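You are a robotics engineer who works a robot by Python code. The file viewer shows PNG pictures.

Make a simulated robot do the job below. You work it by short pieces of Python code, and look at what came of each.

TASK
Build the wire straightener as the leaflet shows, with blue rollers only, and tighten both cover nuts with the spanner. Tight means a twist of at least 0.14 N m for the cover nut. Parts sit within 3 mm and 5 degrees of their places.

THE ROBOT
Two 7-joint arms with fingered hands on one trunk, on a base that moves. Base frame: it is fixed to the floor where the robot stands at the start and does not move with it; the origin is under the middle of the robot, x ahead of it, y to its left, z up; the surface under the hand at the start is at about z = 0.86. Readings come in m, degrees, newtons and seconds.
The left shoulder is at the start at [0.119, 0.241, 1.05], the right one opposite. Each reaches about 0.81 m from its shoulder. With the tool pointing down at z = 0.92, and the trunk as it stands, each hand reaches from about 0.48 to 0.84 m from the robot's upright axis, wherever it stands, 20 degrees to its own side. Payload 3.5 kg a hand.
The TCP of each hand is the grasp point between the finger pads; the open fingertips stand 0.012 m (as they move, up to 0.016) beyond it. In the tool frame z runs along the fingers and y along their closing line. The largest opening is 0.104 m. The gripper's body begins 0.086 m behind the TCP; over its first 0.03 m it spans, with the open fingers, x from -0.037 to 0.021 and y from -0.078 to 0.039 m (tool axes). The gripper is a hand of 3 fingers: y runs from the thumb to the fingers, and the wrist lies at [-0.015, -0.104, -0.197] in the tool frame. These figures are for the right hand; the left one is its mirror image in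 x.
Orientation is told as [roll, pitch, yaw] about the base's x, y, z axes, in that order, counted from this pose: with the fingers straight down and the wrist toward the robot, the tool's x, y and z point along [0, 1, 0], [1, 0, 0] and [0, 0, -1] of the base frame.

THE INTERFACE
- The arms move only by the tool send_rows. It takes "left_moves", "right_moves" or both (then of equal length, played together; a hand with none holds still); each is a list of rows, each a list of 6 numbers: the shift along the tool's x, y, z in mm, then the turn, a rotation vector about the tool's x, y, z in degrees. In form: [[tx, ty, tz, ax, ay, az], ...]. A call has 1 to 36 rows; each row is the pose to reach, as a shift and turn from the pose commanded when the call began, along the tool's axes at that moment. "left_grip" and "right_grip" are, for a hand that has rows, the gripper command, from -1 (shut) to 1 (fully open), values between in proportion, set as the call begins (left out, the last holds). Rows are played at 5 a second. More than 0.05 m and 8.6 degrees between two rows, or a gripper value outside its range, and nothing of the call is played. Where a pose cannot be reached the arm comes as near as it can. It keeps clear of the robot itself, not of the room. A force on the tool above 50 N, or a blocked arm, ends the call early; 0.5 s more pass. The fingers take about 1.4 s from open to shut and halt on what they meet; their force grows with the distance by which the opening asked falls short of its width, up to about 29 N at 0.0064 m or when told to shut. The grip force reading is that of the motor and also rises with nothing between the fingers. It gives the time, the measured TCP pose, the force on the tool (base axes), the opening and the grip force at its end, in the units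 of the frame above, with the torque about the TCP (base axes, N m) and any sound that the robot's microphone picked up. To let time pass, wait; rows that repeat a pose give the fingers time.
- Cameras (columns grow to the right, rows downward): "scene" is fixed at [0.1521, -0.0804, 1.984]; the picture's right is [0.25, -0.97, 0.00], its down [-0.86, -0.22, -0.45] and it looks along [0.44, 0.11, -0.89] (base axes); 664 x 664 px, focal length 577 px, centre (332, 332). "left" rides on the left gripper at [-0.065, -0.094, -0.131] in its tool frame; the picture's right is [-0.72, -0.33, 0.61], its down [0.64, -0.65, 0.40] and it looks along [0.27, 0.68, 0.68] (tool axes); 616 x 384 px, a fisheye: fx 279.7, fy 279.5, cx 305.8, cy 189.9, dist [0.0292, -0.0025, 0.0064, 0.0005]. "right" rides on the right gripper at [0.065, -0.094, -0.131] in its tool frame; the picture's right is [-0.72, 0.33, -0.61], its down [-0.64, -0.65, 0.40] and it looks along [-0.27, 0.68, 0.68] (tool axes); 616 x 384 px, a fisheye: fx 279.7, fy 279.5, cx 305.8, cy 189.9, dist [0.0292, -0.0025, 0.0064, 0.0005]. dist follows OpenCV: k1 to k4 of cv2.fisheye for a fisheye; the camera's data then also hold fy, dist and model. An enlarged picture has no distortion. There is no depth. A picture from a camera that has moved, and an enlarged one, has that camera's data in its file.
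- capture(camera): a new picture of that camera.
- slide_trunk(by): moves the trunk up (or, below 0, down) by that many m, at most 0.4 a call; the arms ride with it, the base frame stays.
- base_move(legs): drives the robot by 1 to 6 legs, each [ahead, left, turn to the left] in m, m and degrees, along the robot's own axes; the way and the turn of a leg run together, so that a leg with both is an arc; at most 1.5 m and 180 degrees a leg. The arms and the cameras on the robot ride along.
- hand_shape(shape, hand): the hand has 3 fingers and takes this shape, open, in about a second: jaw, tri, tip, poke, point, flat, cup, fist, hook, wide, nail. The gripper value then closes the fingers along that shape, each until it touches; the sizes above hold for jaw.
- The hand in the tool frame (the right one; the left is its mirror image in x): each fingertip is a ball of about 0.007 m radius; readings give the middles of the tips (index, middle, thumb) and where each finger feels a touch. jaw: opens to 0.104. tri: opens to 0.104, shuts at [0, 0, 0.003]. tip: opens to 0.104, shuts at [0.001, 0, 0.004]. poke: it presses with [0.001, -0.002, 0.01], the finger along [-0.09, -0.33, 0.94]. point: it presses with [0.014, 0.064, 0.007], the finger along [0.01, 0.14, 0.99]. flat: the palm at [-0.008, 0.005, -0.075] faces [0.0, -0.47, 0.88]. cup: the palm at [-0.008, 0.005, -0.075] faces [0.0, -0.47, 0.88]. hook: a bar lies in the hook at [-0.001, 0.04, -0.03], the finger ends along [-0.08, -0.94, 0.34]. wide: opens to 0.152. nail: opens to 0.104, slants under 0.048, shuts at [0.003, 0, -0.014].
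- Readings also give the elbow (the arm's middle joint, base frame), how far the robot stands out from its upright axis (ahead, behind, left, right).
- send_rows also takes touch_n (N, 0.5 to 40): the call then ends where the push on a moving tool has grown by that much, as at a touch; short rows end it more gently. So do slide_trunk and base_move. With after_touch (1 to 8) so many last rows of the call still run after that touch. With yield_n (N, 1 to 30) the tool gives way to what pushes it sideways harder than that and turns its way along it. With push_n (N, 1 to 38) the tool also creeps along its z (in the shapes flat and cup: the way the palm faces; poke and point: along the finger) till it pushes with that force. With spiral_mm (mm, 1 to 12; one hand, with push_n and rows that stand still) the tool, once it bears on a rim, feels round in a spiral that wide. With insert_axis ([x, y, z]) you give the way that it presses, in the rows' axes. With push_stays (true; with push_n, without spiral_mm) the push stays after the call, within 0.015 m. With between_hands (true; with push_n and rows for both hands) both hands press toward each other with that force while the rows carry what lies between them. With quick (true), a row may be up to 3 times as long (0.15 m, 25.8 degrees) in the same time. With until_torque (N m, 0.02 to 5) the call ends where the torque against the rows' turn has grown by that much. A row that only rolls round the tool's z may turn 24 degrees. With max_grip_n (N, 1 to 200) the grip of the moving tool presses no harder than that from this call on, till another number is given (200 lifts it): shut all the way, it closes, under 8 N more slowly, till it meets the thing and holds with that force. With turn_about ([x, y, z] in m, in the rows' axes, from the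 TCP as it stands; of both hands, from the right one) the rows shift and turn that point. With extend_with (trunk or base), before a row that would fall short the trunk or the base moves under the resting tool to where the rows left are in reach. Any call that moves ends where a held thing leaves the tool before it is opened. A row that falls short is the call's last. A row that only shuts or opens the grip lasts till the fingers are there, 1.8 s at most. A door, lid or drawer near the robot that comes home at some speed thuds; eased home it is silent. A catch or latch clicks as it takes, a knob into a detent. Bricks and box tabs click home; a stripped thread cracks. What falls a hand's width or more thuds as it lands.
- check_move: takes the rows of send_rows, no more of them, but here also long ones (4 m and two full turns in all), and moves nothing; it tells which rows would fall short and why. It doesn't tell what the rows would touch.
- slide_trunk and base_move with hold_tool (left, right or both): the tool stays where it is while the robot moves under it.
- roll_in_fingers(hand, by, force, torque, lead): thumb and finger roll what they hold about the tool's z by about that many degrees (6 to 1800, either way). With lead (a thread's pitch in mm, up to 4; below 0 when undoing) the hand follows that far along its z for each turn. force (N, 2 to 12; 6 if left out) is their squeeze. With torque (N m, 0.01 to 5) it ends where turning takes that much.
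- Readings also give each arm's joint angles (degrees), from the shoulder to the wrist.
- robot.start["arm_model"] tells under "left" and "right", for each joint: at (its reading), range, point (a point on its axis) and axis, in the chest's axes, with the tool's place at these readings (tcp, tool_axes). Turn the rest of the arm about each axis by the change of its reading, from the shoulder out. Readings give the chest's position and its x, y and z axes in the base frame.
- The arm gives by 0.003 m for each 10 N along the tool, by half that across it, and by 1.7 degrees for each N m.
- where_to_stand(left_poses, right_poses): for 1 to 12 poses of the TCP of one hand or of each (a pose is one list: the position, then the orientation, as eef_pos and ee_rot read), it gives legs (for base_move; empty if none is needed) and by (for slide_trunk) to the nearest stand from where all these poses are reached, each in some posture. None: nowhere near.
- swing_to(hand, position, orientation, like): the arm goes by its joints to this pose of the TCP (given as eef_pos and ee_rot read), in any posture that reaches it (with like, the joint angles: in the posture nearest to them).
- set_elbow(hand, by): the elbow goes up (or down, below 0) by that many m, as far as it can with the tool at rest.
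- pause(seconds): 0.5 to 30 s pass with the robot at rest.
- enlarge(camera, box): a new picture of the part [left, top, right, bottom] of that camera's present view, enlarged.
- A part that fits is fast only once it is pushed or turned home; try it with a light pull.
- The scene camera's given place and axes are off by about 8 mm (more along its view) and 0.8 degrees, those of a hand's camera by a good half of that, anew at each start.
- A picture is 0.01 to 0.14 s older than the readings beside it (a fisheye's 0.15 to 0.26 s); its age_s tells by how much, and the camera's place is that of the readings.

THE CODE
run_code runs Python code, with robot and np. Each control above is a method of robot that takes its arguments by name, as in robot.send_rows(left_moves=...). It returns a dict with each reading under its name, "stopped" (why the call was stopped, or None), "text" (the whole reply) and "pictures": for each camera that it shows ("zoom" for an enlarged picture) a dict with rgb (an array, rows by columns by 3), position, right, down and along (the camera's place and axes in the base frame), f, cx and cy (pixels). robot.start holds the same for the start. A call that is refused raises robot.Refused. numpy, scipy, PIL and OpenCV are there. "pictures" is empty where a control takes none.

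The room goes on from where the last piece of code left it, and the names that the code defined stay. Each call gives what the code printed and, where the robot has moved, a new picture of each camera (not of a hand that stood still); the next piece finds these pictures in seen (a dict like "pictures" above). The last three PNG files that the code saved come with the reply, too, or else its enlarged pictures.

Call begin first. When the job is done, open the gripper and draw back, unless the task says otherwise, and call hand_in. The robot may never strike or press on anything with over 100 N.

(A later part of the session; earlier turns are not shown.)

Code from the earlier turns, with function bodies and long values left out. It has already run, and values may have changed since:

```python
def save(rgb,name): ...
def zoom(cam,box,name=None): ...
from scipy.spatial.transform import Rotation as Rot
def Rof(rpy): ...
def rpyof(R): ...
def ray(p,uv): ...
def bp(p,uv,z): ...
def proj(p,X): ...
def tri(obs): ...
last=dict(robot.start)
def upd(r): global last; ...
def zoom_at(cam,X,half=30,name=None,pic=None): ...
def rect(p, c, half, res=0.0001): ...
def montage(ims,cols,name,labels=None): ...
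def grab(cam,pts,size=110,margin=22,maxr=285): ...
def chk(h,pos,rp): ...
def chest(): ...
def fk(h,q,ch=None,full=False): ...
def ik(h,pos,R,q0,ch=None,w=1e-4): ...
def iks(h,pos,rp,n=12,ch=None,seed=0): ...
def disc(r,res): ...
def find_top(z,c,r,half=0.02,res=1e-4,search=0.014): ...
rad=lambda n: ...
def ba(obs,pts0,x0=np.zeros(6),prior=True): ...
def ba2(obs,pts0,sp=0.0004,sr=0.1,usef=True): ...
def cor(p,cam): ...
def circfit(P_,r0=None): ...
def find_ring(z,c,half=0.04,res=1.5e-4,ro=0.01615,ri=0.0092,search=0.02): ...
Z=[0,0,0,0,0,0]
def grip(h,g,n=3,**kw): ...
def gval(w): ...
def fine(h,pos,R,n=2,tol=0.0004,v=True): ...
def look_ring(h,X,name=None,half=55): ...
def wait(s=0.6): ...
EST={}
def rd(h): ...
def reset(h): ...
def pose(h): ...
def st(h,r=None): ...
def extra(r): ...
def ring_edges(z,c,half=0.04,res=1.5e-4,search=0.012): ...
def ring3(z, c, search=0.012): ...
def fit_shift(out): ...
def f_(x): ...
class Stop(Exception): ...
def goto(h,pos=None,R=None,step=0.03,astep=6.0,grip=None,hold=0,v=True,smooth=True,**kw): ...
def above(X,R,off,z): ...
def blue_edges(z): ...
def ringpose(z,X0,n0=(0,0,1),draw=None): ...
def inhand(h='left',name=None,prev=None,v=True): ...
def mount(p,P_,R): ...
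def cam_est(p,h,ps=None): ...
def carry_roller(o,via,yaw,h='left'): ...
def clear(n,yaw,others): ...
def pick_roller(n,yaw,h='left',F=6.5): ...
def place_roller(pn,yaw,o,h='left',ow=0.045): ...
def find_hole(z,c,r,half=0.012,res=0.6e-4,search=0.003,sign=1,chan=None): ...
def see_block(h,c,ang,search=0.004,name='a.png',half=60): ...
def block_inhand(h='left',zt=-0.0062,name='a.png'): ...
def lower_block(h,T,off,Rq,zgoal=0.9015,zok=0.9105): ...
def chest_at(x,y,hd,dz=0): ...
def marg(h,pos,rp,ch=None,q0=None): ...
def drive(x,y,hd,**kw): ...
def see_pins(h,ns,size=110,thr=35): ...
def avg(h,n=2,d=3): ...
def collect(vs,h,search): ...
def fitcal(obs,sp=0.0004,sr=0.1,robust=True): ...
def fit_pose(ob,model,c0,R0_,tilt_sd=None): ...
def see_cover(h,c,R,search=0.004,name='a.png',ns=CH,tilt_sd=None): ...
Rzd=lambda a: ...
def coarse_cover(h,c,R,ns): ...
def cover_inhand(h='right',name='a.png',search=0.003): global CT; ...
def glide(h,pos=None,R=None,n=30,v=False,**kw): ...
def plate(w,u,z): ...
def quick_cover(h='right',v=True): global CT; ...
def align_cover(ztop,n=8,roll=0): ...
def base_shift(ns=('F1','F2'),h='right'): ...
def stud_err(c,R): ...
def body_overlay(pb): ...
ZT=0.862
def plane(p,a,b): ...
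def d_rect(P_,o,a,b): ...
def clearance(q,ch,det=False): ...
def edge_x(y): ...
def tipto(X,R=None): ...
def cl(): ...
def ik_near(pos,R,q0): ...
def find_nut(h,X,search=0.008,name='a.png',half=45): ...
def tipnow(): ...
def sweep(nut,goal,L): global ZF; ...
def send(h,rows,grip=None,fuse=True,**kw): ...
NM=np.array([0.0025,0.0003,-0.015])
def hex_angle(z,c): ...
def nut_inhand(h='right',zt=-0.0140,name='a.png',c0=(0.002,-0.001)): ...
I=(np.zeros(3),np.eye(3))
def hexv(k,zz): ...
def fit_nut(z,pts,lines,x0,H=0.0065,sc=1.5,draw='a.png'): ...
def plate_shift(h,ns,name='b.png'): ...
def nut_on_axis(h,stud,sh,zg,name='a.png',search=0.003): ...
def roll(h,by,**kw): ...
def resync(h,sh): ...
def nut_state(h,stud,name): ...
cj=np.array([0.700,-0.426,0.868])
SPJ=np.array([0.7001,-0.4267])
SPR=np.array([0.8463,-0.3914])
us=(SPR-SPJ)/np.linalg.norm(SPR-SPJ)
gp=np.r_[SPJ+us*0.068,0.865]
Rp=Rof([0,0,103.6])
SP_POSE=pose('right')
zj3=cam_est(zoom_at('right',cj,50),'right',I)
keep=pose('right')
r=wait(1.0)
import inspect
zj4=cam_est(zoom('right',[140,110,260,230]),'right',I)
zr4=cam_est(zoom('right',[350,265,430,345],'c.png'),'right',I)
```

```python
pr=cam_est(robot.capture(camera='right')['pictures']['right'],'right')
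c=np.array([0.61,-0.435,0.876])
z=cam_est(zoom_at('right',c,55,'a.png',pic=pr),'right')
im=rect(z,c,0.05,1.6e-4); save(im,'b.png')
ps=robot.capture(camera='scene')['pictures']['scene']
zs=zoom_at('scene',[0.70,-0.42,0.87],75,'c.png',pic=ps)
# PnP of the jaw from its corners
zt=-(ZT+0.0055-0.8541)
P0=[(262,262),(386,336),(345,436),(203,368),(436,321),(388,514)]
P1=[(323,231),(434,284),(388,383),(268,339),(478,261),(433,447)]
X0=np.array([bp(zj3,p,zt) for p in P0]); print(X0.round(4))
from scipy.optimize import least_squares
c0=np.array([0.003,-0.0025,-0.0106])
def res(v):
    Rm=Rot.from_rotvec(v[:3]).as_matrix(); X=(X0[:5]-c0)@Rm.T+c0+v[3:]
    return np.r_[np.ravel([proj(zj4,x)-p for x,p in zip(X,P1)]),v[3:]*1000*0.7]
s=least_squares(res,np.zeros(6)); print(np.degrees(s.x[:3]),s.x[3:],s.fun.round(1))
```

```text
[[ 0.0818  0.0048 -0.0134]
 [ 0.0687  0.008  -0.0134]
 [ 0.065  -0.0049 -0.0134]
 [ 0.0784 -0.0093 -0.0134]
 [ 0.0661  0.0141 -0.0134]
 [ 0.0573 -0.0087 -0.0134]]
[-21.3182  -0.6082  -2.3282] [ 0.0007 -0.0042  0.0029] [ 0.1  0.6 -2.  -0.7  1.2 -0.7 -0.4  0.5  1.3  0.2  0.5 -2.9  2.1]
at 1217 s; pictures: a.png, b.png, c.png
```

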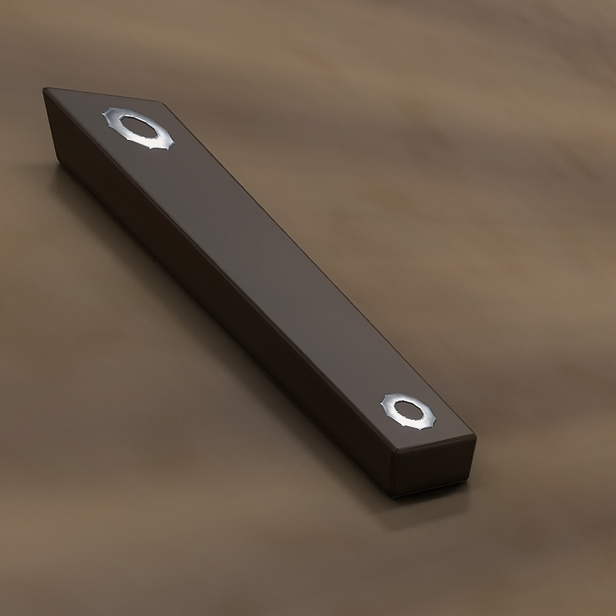

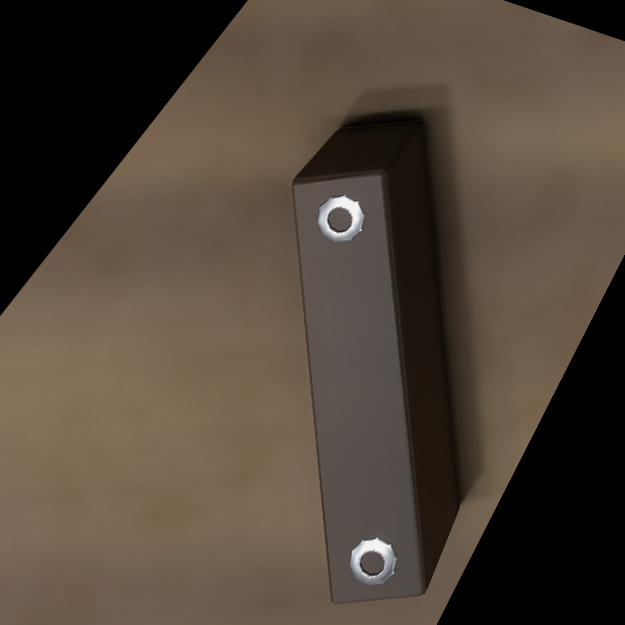

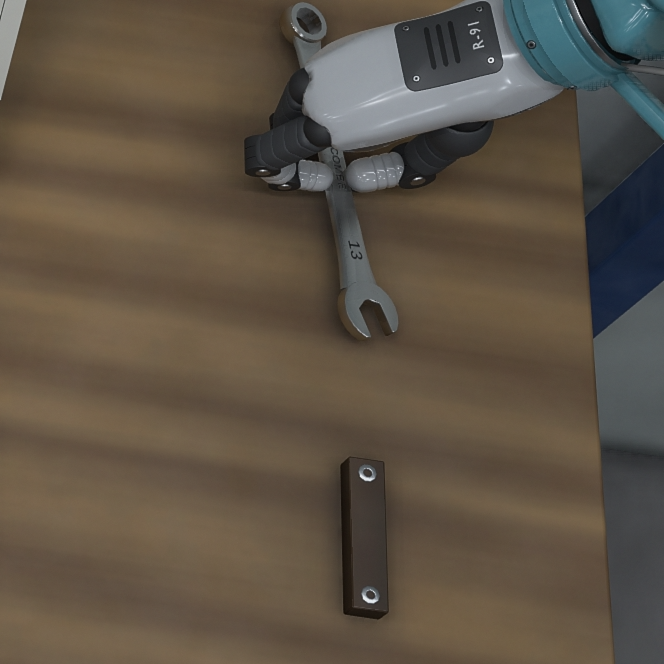

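```python
n=im.shape[0]
def ur(px,c=c,res=1.6e-4,n=n): return np.array([c[0]-(px[1]-(n-1)/2)*res,c[1]-(px[0]-(n-1)/2)*res,c[2]])
o=z['position']
def onz(X,zz): d=X-o; return o+d*(zz-o[2])/d[2]
for top,bot in (((385,173),(423,120)),((293,183),(343,127)),((425,595),(461,503))):
    B=onz(ur(bot),ZT); T=ur(top); d=T-o; k=((B-o)[:2]@d[:2])/(d[:2]@d[:2]); print(B.round(4),(o+d*k).round(4))
print('holes',ur((341,218)).round(4),ur((373,562)).round(4))
# better in-hand pose: add ring and pinch
pS,RS=SP_POSE
ringN=RS.T@(np.r_[SPR[:2],ZT+0.0085]-pS); print('ring nominal',ringN, proj(zr4,ringN))
def res(v):
    Rm=Rot.from_rotvec(v[:3]).as_matrix(); X=(X0[:5]-c0)@Rm.T+c0+v[3:]
    Xr=Rm@(ringN-c0)+c0+v[3:]
    return np.r_[np.ravel([proj(zj4,x)-p for x,p in zip(X,P1)]),(proj(zr4,Xr)-(283,272))*0.3,v[3:]*1000*0.7]
s=least_squares(res,np.zeros(6)); print(np.degrees(s.x[:3]),s.x[3:],s.fun.round(1))
print(bp(zs,(371,318),0.871),bp(zs,(309,20),0.873),bp(zs,(367,472),0.876),bp(zs,(371,595),0.876))
```

```text
[ 0.6303 -0.445   0.862 ] [ 0.6302 -0.4451  0.8735]
[ 0.629  -0.4306  0.862 ] [ 0.6291 -0.4306  0.8741]
[ 0.5617 -0.4518  0.862 ] [ 0.5617 -0.4519  0.8738]
holes [ 0.625  -0.4396  0.876 ] [ 0.57   -0.4448  0.876 ]
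ring nominal [-0.0799  0.0003 -0.0163] [305.462  258.4331]
[-20.6911   0.05    -2.7521] [ 0.0007 -0.0037  0.0034] [-0.2  0.4 -2.2 -0.8  1.8 -0.7 -0.1  0.7  0.9 -0.  -0.1  0.4  0.5 -2.6  2.4]
[ 0.7113 -0.4372  0.871 ] [ 0.8639 -0.395   0.873 ] [ 0.6321 -0.4394  0.876 ] [ 0.5747 -0.4453  0.876 ]
at 1217 s; pictures: none, as the robot has not moved
```

```python
Rm=Rot.from_rotvec(s.x[:3]).as_matrix()
tf=lambda X: Rm@(np.array(X)-c0)+c0+s.x[3:]
Jt=tf([0.0705,0.0025,-0.0106]); Gt=tf([-0.0799,0.0003,-0.0122])
ex=(Jt-Gt)/np.linalg.norm(Jt-Gt); ez=Rm@np.array([0,0,1.]); ez-=ex*(ez@ex); ez/=np.linalg.norm(ez)
St=np.c_[ex,np.cross(ez,ex),ez]; print(Jt,St)
def span_R(phi,tilt=0):
    # phi: yaw of the direction jaw->ring; tilt: jaw end up
    a=np.radians(phi); t=np.radians(tilt); ex=np.array([-np.cos(a)*np.cos(t),-np.sin(a)*np.cos(t),np.sin(t)]); ez=np.array([0,0,-1.]); ez=ez-ex*(ez@ex); ez/=np.linalg.norm(ez)
    return np.c_[ex,np.cross(ez,ex),ez]
def hand_for(J,phi,tilt=0):
    R=span_R(phi,tilt)@St.T; return np.array(J)-R@Jt,R
RF=np.array([0.6297,-0.4378,0.874]); ua=np.array([np.cos(np.radians(5.5)),np.sin(np.radians(5.5)),0])
Jg=RF-0.022*ua+[0,0,0.0036]
pg,Rg=hand_for(Jg,5.5,4); print(pg,rpyof(Rg))
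print(chk('right',pg+[0,0,0.008],rpyof(Rg)),chk('right',pg,rpyof(Rg)))
p,R=pose('right')
glide('right',p+[0,0,0.02],R,n=8)
glide('right',pg+[0,0,0.012],Rg,n=24,v=True)
r=wait(0.8); print(r['right_touch'],r['right_width'],r['right_mean force']); cl()
ps=robot.capture(camera='scene')['pictures']['scene']
zs=zoom_at('scene',[0.68,-0.43,0.87],60,'c.png',pic=ps)
zoom('right',[120,90,300,270],'a.png');
```

```text
[ 0.0714 -0.0047 -0.0085] [[ 0.9995  0.0322 -0.0012]
 [-0.0297  0.935   0.3535]
 [ 0.0125 -0.3533  0.9354]]
[ 0.6781 -0.434   0.863 ] [ 4.3501 20.7762 95.1953]
[ 0.6781 -0.434   0.871 ] [ 4.3501 20.7762 95.1953] every row is in reach
[ 0.6781 -0.434   0.863 ] [ 4.3501 20.7762 95.1953] every row is in reach
True True
right t 1223.8 est [ 0.6779 -0.434   0.875 ] read [0.6775, -0.434, 0.8751] [4.3, 20.9, 95.2] F [0.8, 0.6, -0.7] T [0.01, -0.03, 0.0] w 0.0051 gf 8.7 stop None
[[0.0028, 0.0043, -0.012], None, [0.0018, -0.0079, -0.0073]] 0.0051 [0.15, -0.07, -0.71]
  q [85.6, 115.3, -69.4, 106.8, 112.8, -80.2, -43.6] elbow [0.5118, -0.6538, 1.0956] {'leaf': (np.float64(0.124), 8), 'wall': (np.float64(0.265), 14), 'tab': (np.float64(0.023), 0)} chest [0.109, -0.3132, 1.0543]
at 1225 s; pictures: scene, right, c.png, a.png
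```

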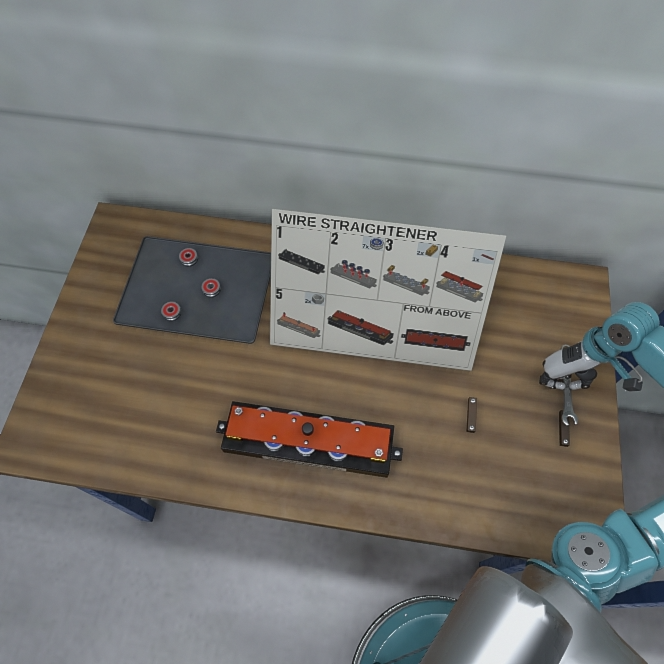

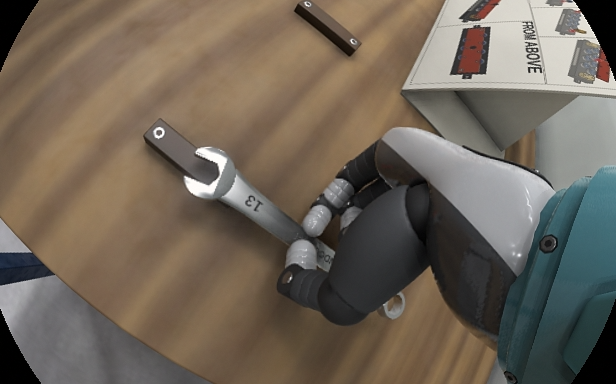

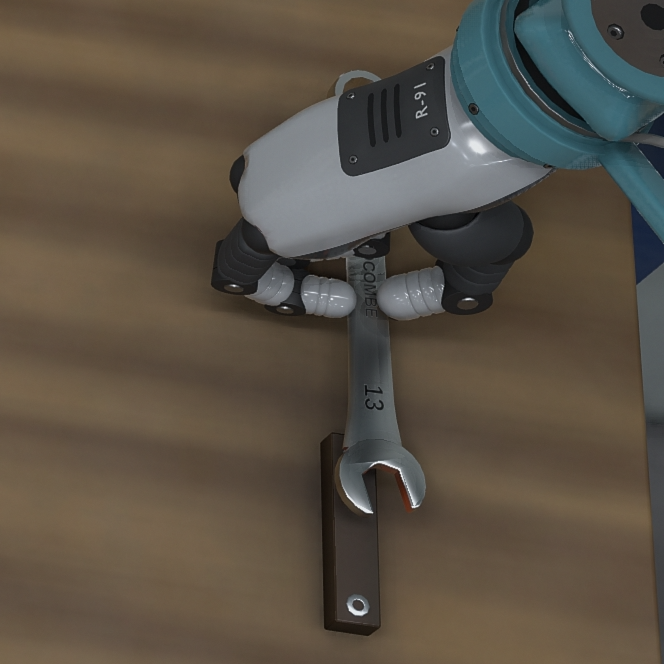

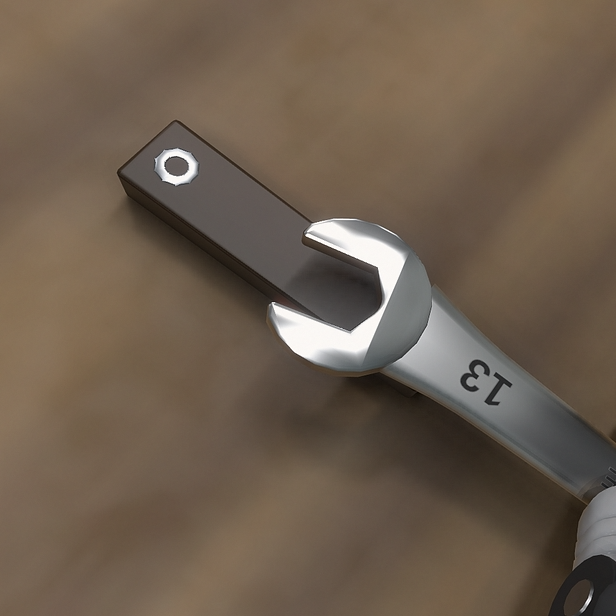

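```python
zj5=cam_est(zoom('right',[140,110,260,230],'a.png'),'right',I)
glide('right',pg+[0,0,0.005],Rg,n=6,v=True)
r=wait(0.8); print(r['right_touch'],r['right_width'],r['right_mean force'])
zj5=cam_est(zoom('right',[140,110,260,230],'a.png'),'right',I)
ps=robot.capture(camera='scene')['pictures']['scene']
zs=zoom_at('scene',[0.68,-0.43,0.87],60,'c.png',pic=ps)
```

```text
right t 1225.9 est [ 0.678  -0.4341  0.8679] read [0.6774, -0.4346, 0.8674] [4.2, 20.9, 95.2] F [-0.9, -0.3, -1.0] T [0.03, 0.01, 0.01] w 0.0051 gf 8.2 stop None
[[0.0031, 0.0045, -0.0126], None, [0.0014, -0.0075, -0.0069]] 0.0051 [0.1, 0.07, -0.6]
at 1227 s; pictures: scene, right, a.png, c.png
```

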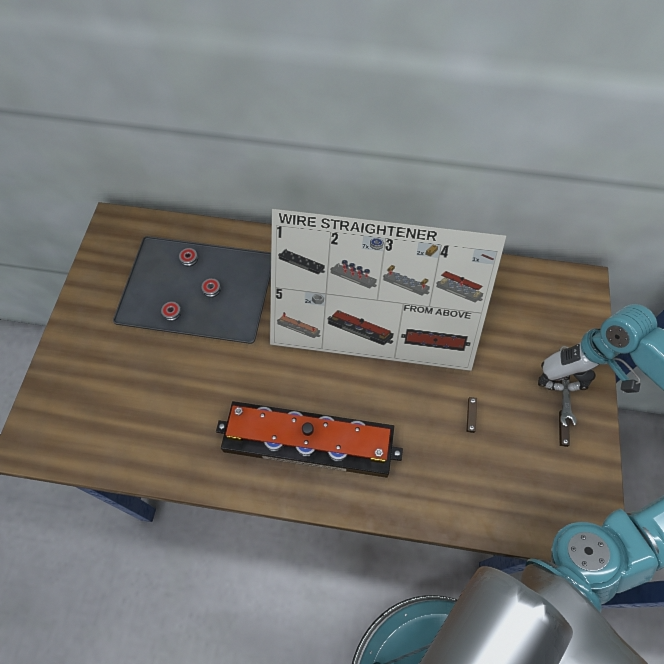

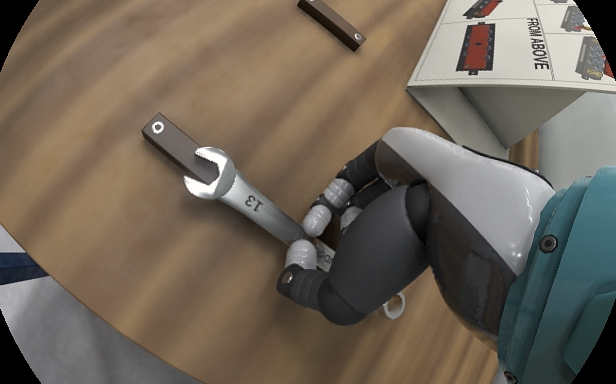

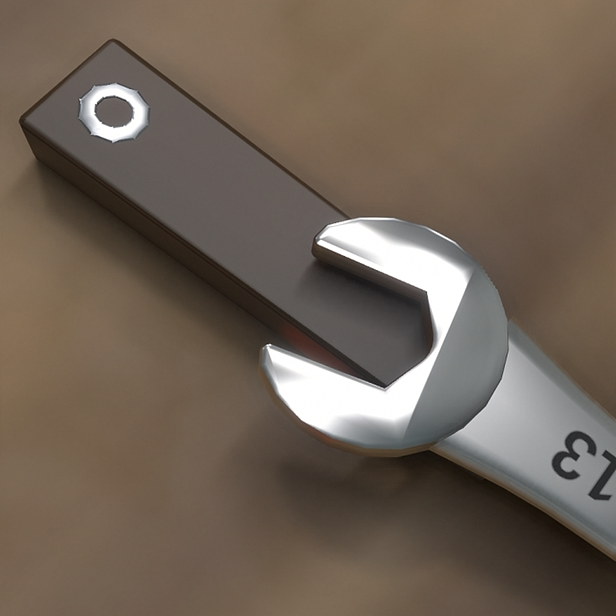

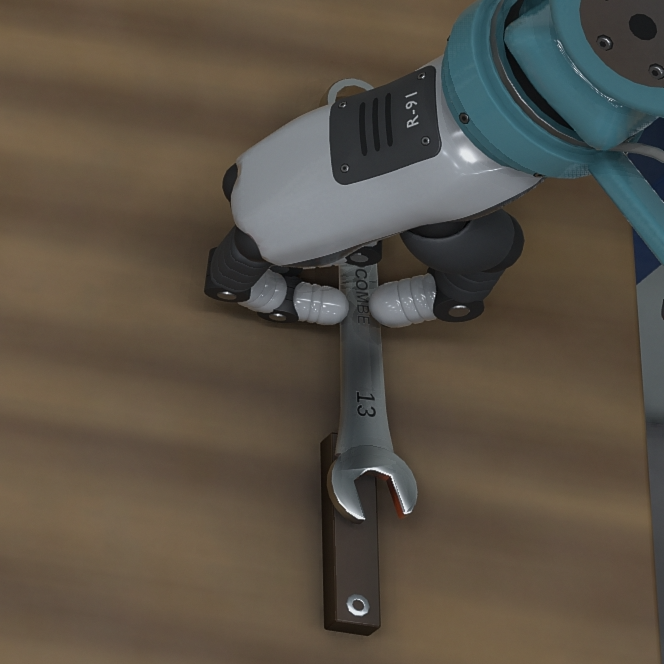

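```python
for dz in (0.002,0.0,-0.001):
    goto('right',pg+[0,0,dz],Rg,step=0.001,v=False); r=wait(1.0); print(dz,r['right_touch'],r['right_width'],r['right_mean force'])
zoom('right',[120,90,440,330],'a.png')
zoom('right',[350,265,430,345],'b.png')
ps=robot.capture(camera='scene')['pictures']['scene']
zs=zoom_at('scene',[0.68,-0.43,0.87],60,'c.png',pic=ps)
```

```text
0.002 [[0.0032, 0.0041, -0.0114], None, [0.0014, -0.0082, -0.0073]] 0.0051 [-0.03, 0.09, -0.86]
0.0 [[0.0032, 0.0031, -0.012], None, [0.0024, -0.0078, -0.0063]] 0.0051 [-0.04, -0.24, -0.59]
-0.001 [[0.0027, 0.0032, -0.0122], None, [0.0029, -0.0082, -0.0068]] 0.0051 [0.47, 0.02, -0.51]
at 1233 s; pictures: scene, right, a.png, b.png, c.png
```

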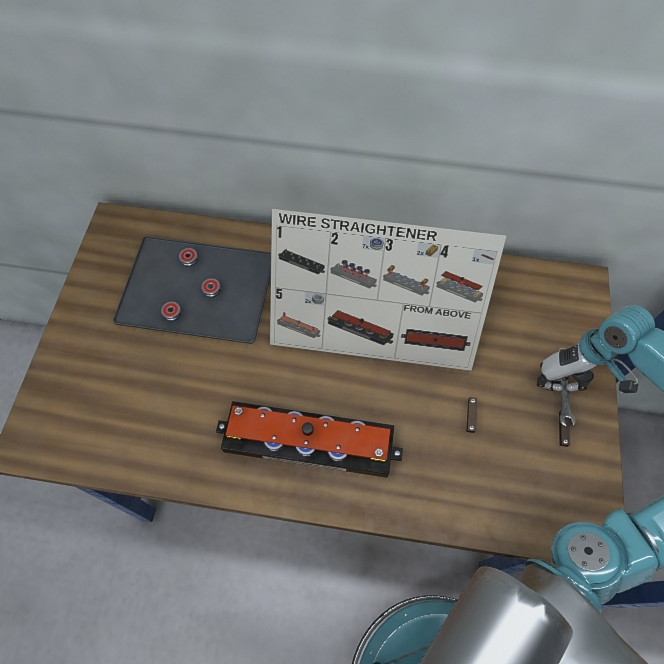

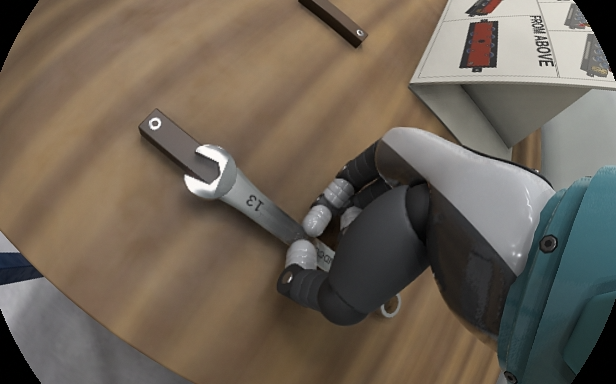

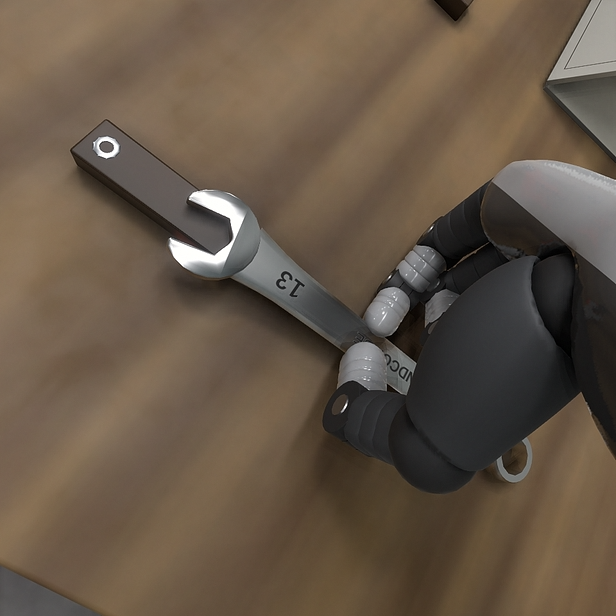

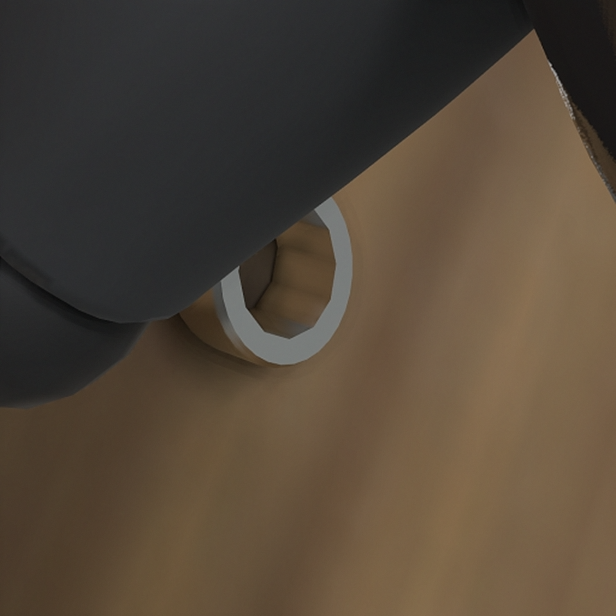

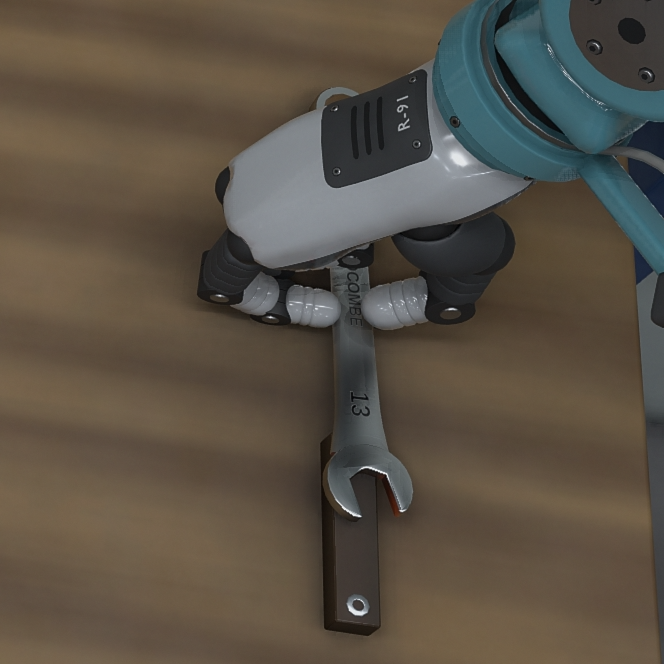

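```python
grip('right',gval(0.0135),n=5)
r=wait(0.5); print(r['right_mean force'],r.get('right_touch'))
p,R=pose('right')
goto('right',p+[0,0,0.002],R,grip=gval(0.019),hold=3)
print(last['right_fingertips'],last.get('right_touch'))
goto('right',p+[0,0,0.03],R,step=0.006)
r=wait(0.6)
zoom('right',[120,90,440,330],'a.png')
ps=robot.capture(camera='scene')['pictures']['scene']
zs=zoom_at('scene',[0.68,-0.43,0.87],60,'c.png',pic=ps)
```

```text
 grip -0.74 w 0.0148 gf 0.0 [[0.0027, 0.0153, -0.0136], [-0.0082, -0.0031, -0.0551], [0.0027, -0.0161, -0.0149]] {'right_touch': [[0.001, 0.0335, -0.0115], None, None]} None
[-0.61, -0.13, 2.47] [[0.0008, 0.033, -0.0116], None, None]
right t 1236.2 est [ 0.6783 -0.4339  0.8639] read [0.6779, -0.4336, 0.8636] [4.3, 20.8, 95.2] F [-0.4, 0.1, -0.3] T [0.02, 0.02, -0.03] w 0.02 gf 0.2 stop None
[[0.0024, 0.0171, -0.0144], [-0.0087, -0.0037, -0.047], [0.0012, -0.018, -0.0151]] [[0.0008, 0.033, -0.0116], None, None]
right t 1238.1 est [ 0.6784 -0.4339  0.8919] read [0.6789, -0.4333, 0.8917] [4.3, 20.8, 95.2] F [0.1, 0.4, -0.5] T [0.02, 0.02, 0.01] w 0.0199 gf 0.2 stop None
at 1239 s; pictures: scene, right, a.png, c.png
```

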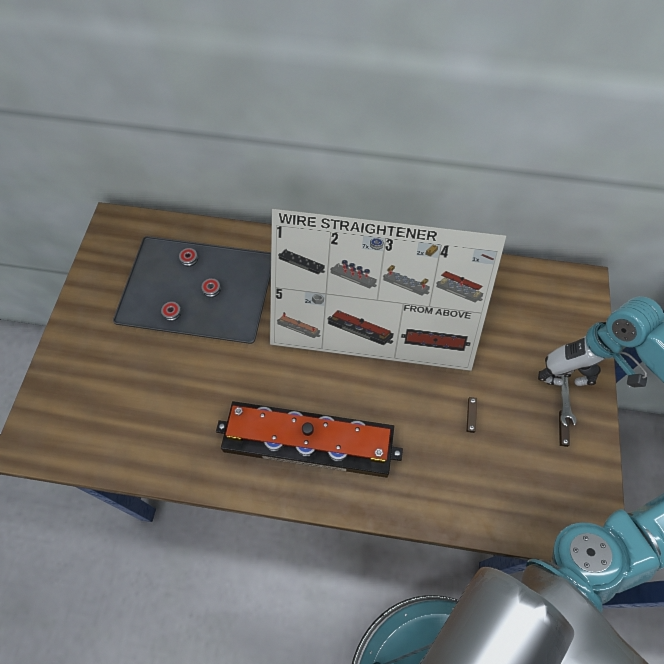

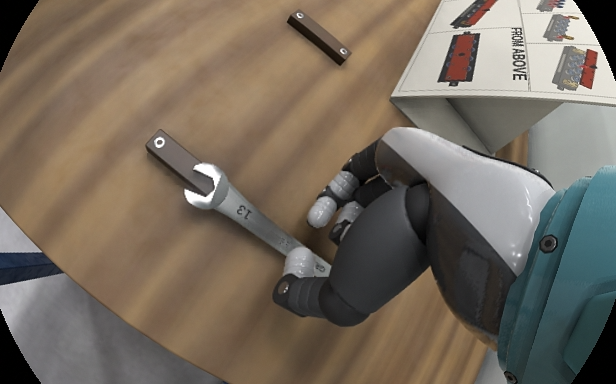

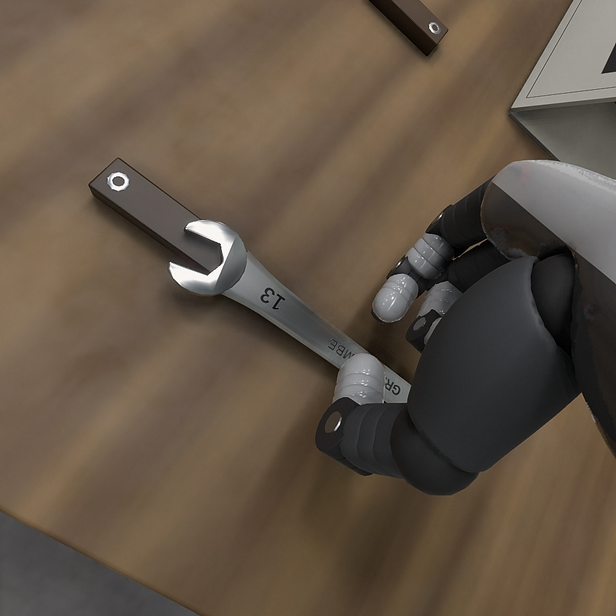

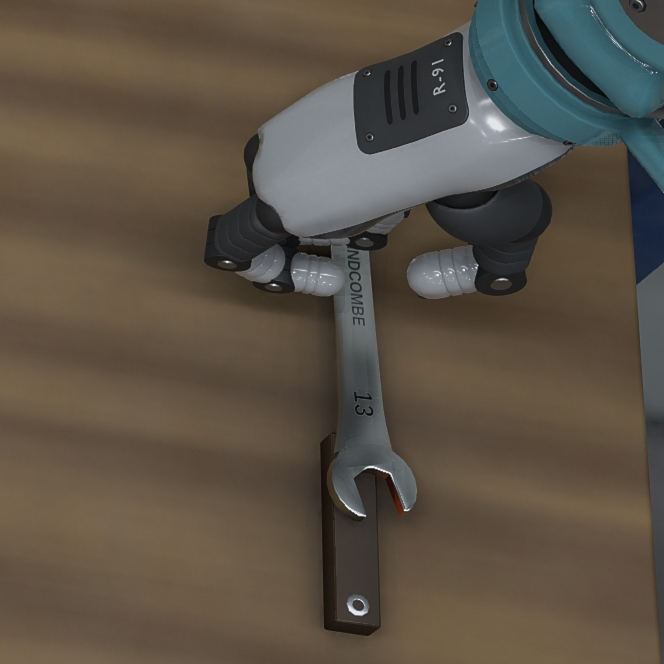

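```python
zA=cam_est(zoom('right',[145,120,265,240]),'right')
glide('right',[0.683,-0.433,0.925],Rof([4,0,97]),n=14)
r=upd(robot.hand_shape(shape='jaw',hand='right')); print(r['stopped'],r['right_fingertips'])
grip('right',gval(0.026),n=6,max_grip_n=14)
glide('right',[0.683,-0.433,0.895],Rof([4,0,97]),n=10,v=True)
r=wait(0.8)
pr=cam_est(robot.capture(camera='right')['pictures']['right'],'right')
zB=cam_est(zoom_at('right',[0.615,-0.441,0.879],45,'b.png',pic=pr),'right')
zC=cam_est(zoom_at('right',[0.69,-0.432,0.874],110,'c.png',pic=pr),'right')
save(zA['rgb'],'a.png')
```

```text
None [[0.0056, 0.0561, 0.0029], [-0.0106, 0.0548, 0.0043], [0.0008, -0.0576, 0.0018]]
 grip -0.5 w 0.026 gf 0.1 [[0.0058, 0.02, 0.0037], [-0.0111, 0.0199, 0.0041], [-0.0005, -0.0205, 0.0034]] {} None
right t 1247.6 est [ 0.6829 -0.4331  0.8951] read [0.6825, -0.4335, 0.8957] [4.3, 0.3, 97.0] F [0.2, -0.4, 0.7] T [-0.01, 0.0, 0.01] w 0.026 gf 0.0 stop None
at 1248 s; pictures: scene, right, b.png, c.png, a.png
```

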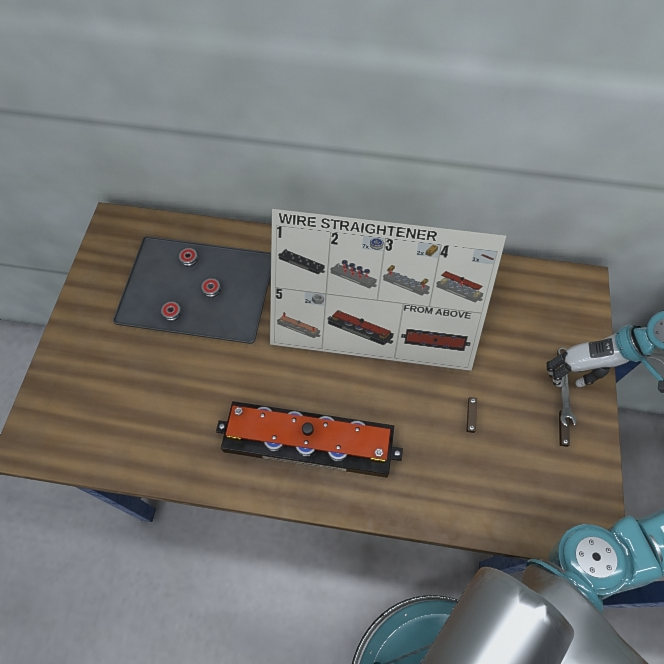

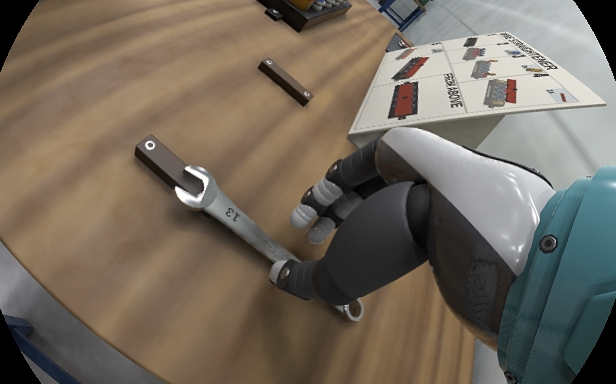

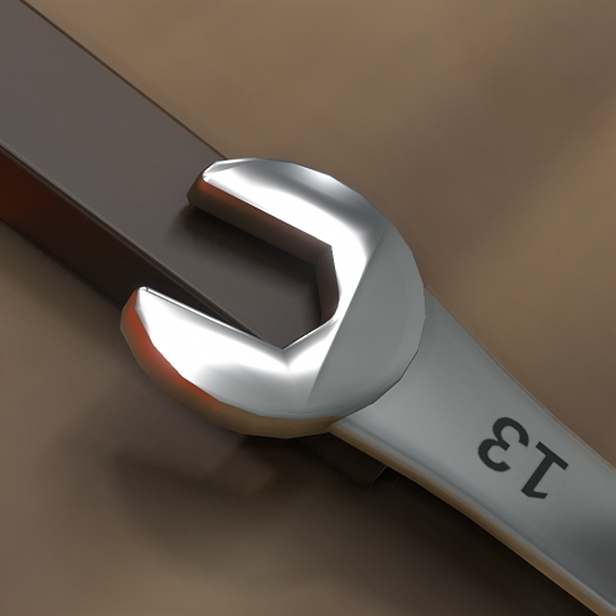

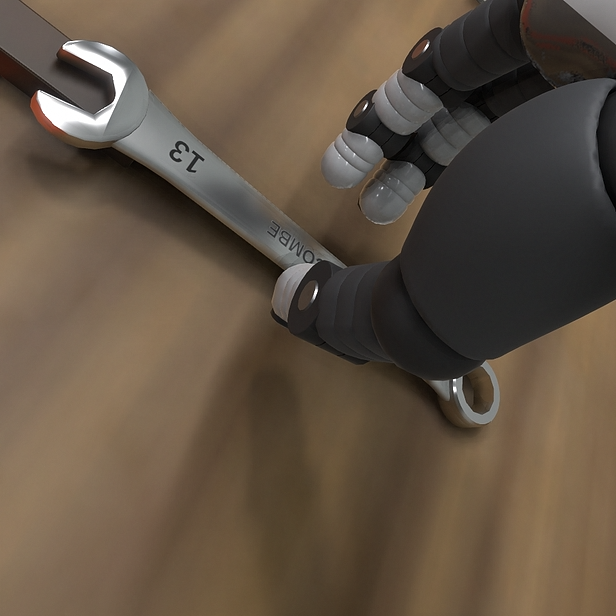

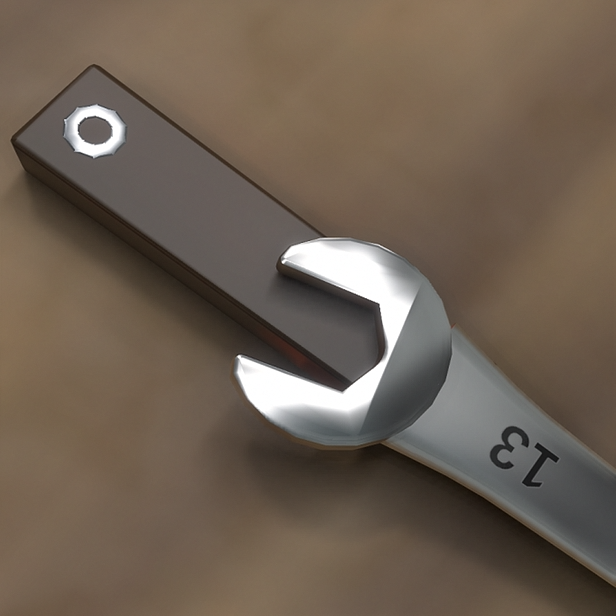

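```python
J0=np.array([0.0705,0.0025,-0.0106]); G0=np.array([-0.0799,0.0003,-0.0122])
ex=(J0-G0)/np.linalg.norm(J0-G0); ez=np.array([0,0,1.]); ez=ez-ex*(ez@ex); ez/=np.linalg.norm(ez); S0=np.c_[ex,np.cross(ez,ex),ez]
PM=[(262,262),(386,336),(345,436),(203,368),(436,321),(369,494)]
SM=np.array([S0.T@(bp(zj3,p,zt)-J0) for p in PM]+[S0.T@(ringN-J0)]); print((SM*1000).round(2))
def fit_span(obs,J,S,wr=0.5):
    def res(v):
        Sx=Rot.from_rotvec(v[:3]).as_matrix()@S; out=[]
        for cam,pts in obs:
            for k,uv in pts.items(): out+=list((proj(cam,J+v[3:]+Sx@SM[k])-uv)*(wr if k==6 else 1))
        return np.r_[out,v[3:]*100]
    s=least_squares(res,np.zeros(6)); print(' resid',s.fun.round(1))
    return J+s.x[3:],Rot.from_rotvec(s.x[:3]).as_matrix()@S
Jw,Sw=fit_span([(zA,{0:(283,262),1:(380,305),2:(342,391),3:(238,356),4:(421,286),5:(362,431)}),
                (zB,{0:(207,177),1:(332,246),2:(284,349),3:(142,289),4:(388,226),5:(310,405)}),(zC,{6:(478,393)})],Jg,span_R(5.5,4))
print(Jw,rpyof(Sw),Jw+Sw@[-0.075,0,0],Jw+Sw@[-0.150,0,0])
```

```text
[[  11.34    2.11   -2.92]
 [  -1.79    5.53   -2.78]
 [  -5.59   -7.34   -2.74]
 [   7.66  -11.95   -2.88]
 [  -4.3    11.63   -2.75]
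 [ -10.86  -10.71   -2.68]
 [-150.49   -0.01   -4.15]]
 resid [ 1.   0.  -1.  -1.4  1.   0.1 -0.5  1.4 -0.8 -3.2 -2.7  2.3  1.9  1.8  1.1 -0.8  1.6 -0.7  1.9 -0.  -2.   0.6 -2.7 -0.2  0.7 -0.2  0.1 -0.1 -0.1]
[ 0.6092 -0.441   0.8764] [ 3.6678  0.3114 95.9648] [ 0.6837 -0.4333  0.8716] [ 0.7581 -0.4255  0.8668]
at 1248 s; pictures: none, as the robot has not moved
```

```python
Rk=Sw.copy(); pk=Jw+Sw@[-0.074,0,-0.0032]; print(pk,rpyof(Rk))
glide('right',pk+[0,0,0.006],Rk,n=10); 
r=wait(1.5); F0=np.array(r['right_mean force']); print(F0)
goto('right',pk,Rk,step=0.0015,touch_n=2.5)
r=wait(1.0); print(r['right_mean force'],r.get('right_touch'))
zoom('right',[235,185,355,305],'a.png')
grip('right',gval(0.016),n=3)
zoom('right',[235,185,355,305],'b.png');
```

```text
[ 0.6829 -0.4333  0.8749] [ 3.6678  0.3114 95.9648]
[ 0.08  0.06 -0.16]
right t 1253.2 est [ 0.6829 -0.4333  0.8751] read [0.6829, -0.4333, 0.8762] [3.8, 0.3, 96.0] F [-0.4, 1.3, 0.4] T [-0.01, -0.03, -0.01] w 0.026 gf 0.2 stop None
[0.29, -0.14, 0.08] None
 grip -0.692 w 0.0163 gf 0.0 [[0.006, 0.0159, 0.0037], [-0.011, 0.0146, 0.0038], [-0.0004, -0.015, 0.0032]] {} None
at 1255 s; pictures: scene, right, a.png, b.png
```

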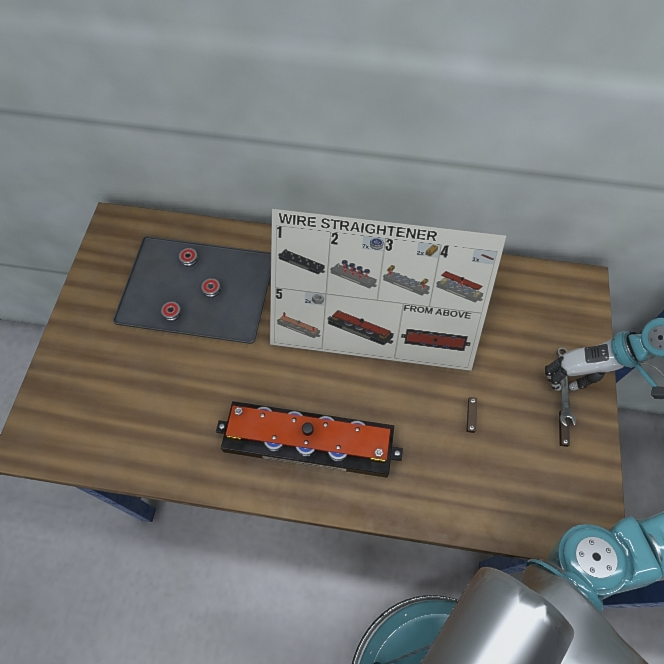

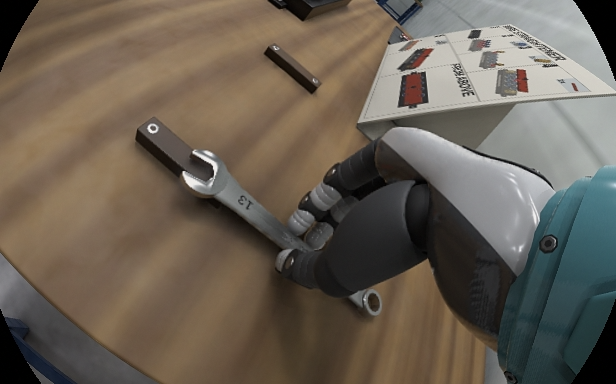

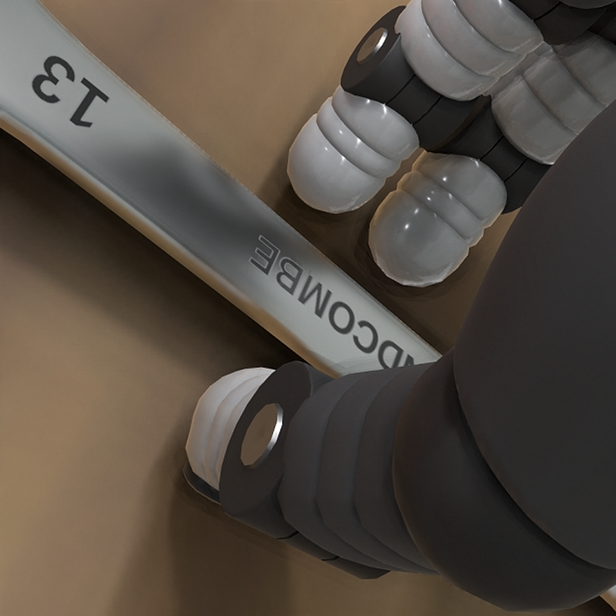

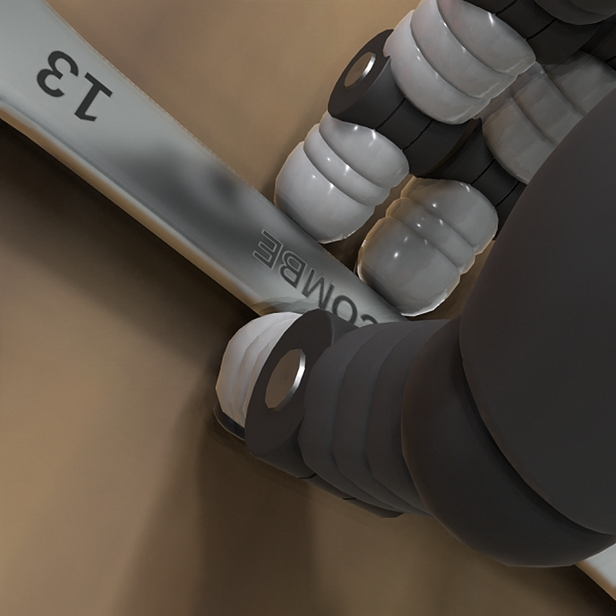

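```python
r=grip('right',-1,n=6,max_grip_n=5)
r=wait(1.0); print(r['right_mean force'],r.get('right_touch'),r['right_width'],r['right_gripper_force'],r['right_fingertips'])
zoom('right',[235,185,355,305],'a.png')
zj6=cam_est(zoom('right',[155,125,255,225],'b.png'),'right',I)
```

```text
grip -1 w 0.0074 gf 5.2 [[0.006, 0.0116, 0.0034], [-0.0109, 0.0116, 0.0036], [-0.0004, -0.0127, 0.0026]] {'right_touch': [[0.0055, 0.0061, 0.0044], [-0.0114, 0.0061, 0.0037], [0.0006, -0.0073, 0.0039]]} None
[0.3, -0.32, 1.04] [[0.0066, 0.0063, 0.0036], [-0.0108, 0.0068, 0.0039], [0.0003, -0.0063, 0.0038]] 0.0074 4.9 [[0.006, 0.0116, 0.0034], [-0.0109, 0.0116, 0.0036], [-0.0004, -0.0127, 0.0026]]
at 1258 s; pictures: scene, right, a.png, b.png
```

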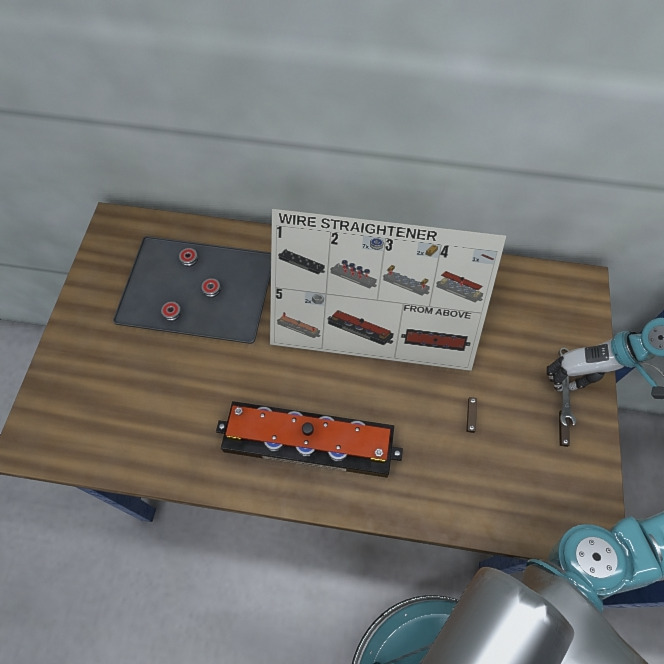

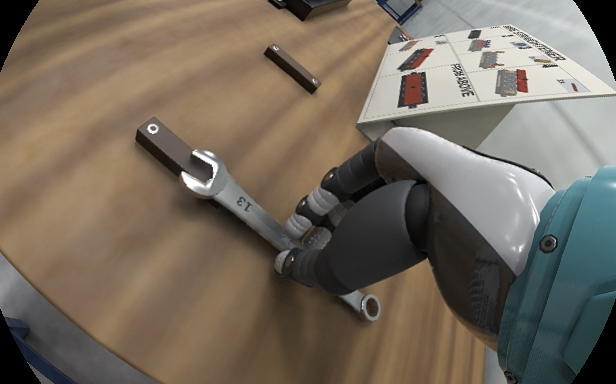

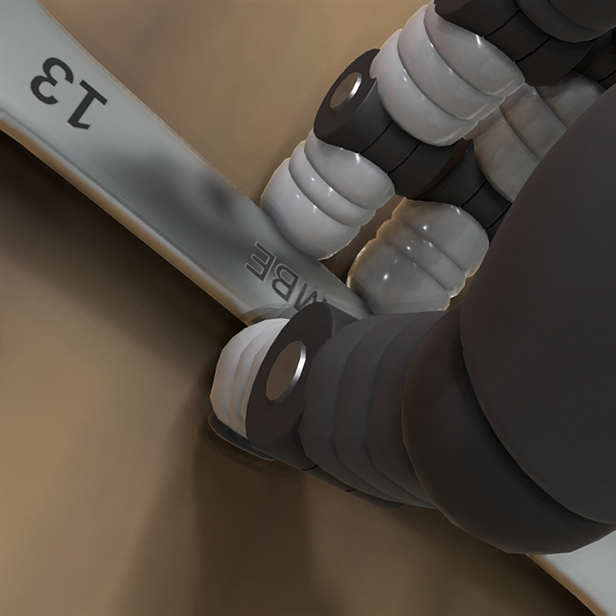

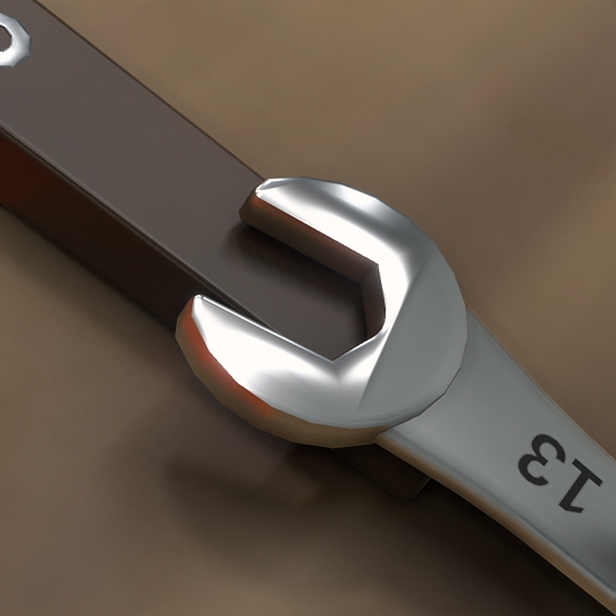

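```python
grip('right',gval(0.016),n=4)
goto('right',pk+[0,0,-0.0011],Rk,step=0.001,v=False)
r=wait(1.0); print(r['right_mean force'],r.get('right_touch'))
r=grip('right',-1,n=6,max_grip_n=5)
r=grip('right',-1,n=5,max_grip_n=10)
r=wait(1.0); print(r['right_mean force'],r.get('right_touch'),r['right_width'],r['right_gripper_force'],r['right_fingertips'])
zj6=cam_est(zoom('right',[155,125,255,225],'a.png'),'right',I)
glide('right',pk+[0,0,0.005],Rk,n=6)
for k in range(3):
    r=wait(3.0); print(r['right_mean force'],r.get('right_touch'),r['right_width'],r['right_gripper_force'],r['right_fingertips'])
zj7=cam_est(zoom('right',[155,125,255,225],'b.png'),'right',I)
zr7=cam_est(zoom('right',[335,270,405,340],'c.png'),'right',I)
```

```text
grip -0.692 w 0.0172 gf 0.1 [[0.0056, 0.016, 0.0033], [-0.0113, 0.0147, 0.0046], [-0.0002, -0.0153, 0.0034]] {} None
[-0.01, -0.08, -0.21] None
 grip -1 w 0.0092 gf 5.1 [[0.0064, 0.0109, 0.0045], [-0.011, 0.0108, 0.0039], [-0.0003, -0.0135, 0.0029]] {'right_touch': [[0.0063, 0.0062, 0.0043], [-0.011, 0.0046, 0.004], [0.0, -0.0083, 0.0031]]} None
 grip -1 w 0.0083 gf 10.4 [[0.0068, 0.01, 0.0042], [-0.011, 0.0108, 0.0039], [0.0, -0.0137, 0.0025]] {'right_touch': [[0.0066, 0.0058, 0.0032], [-0.011, 0.0048, 0.004], [-0.0003, -0.008, 0.0031]]} None
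[-0.1, -0.03, -0.12] [[0.0073, 0.0058, 0.0043], [-0.0111, 0.0051, 0.0038], [-0.0007, -0.0078, 0.0027]] 0.008 10.7 [[0.0068, 0.01, 0.0042], [-0.011, 0.0108, 0.0039], [0.0, -0.0137, 0.0025]]
[0.04, 0.07, -0.68] [[0.0071, 0.0062, 0.0043], [-0.0116, 0.0055, 0.0034], [0.0002, -0.0079, 0.0033]] 0.008 9.4 [[0.0068, 0.01, 0.0042], [-0.011, 0.0108, 0.0039], [0.0, -0.0137, 0.0025]]
[-0.02, -0.2, -0.76] [[0.0072, 0.0062, 0.0044], [-0.0115, 0.0056, 0.003], [0.0019, -0.0079, 0.0033]] 0.0086 9.9 [[0.0073, 0.0107, 0.0034], [-0.0118, 0.0108, 0.004], [0.001, -0.0132, 0.0035]]
[-0.19, -0.12, -0.74] [[0.0062, 0.0063, 0.004], [-0.0114, 0.0055, 0.0037], [-0.0002, -0.0084, 0.0027]] 0.0089 10.2 [[0.0073, 0.0107, 0.0034], [-0.0118, 0.0108, 0.004], [0.001, -0.0132, 0.0035]]
at 1275 s; pictures: scene, right, a.png, b.png, c.png
```

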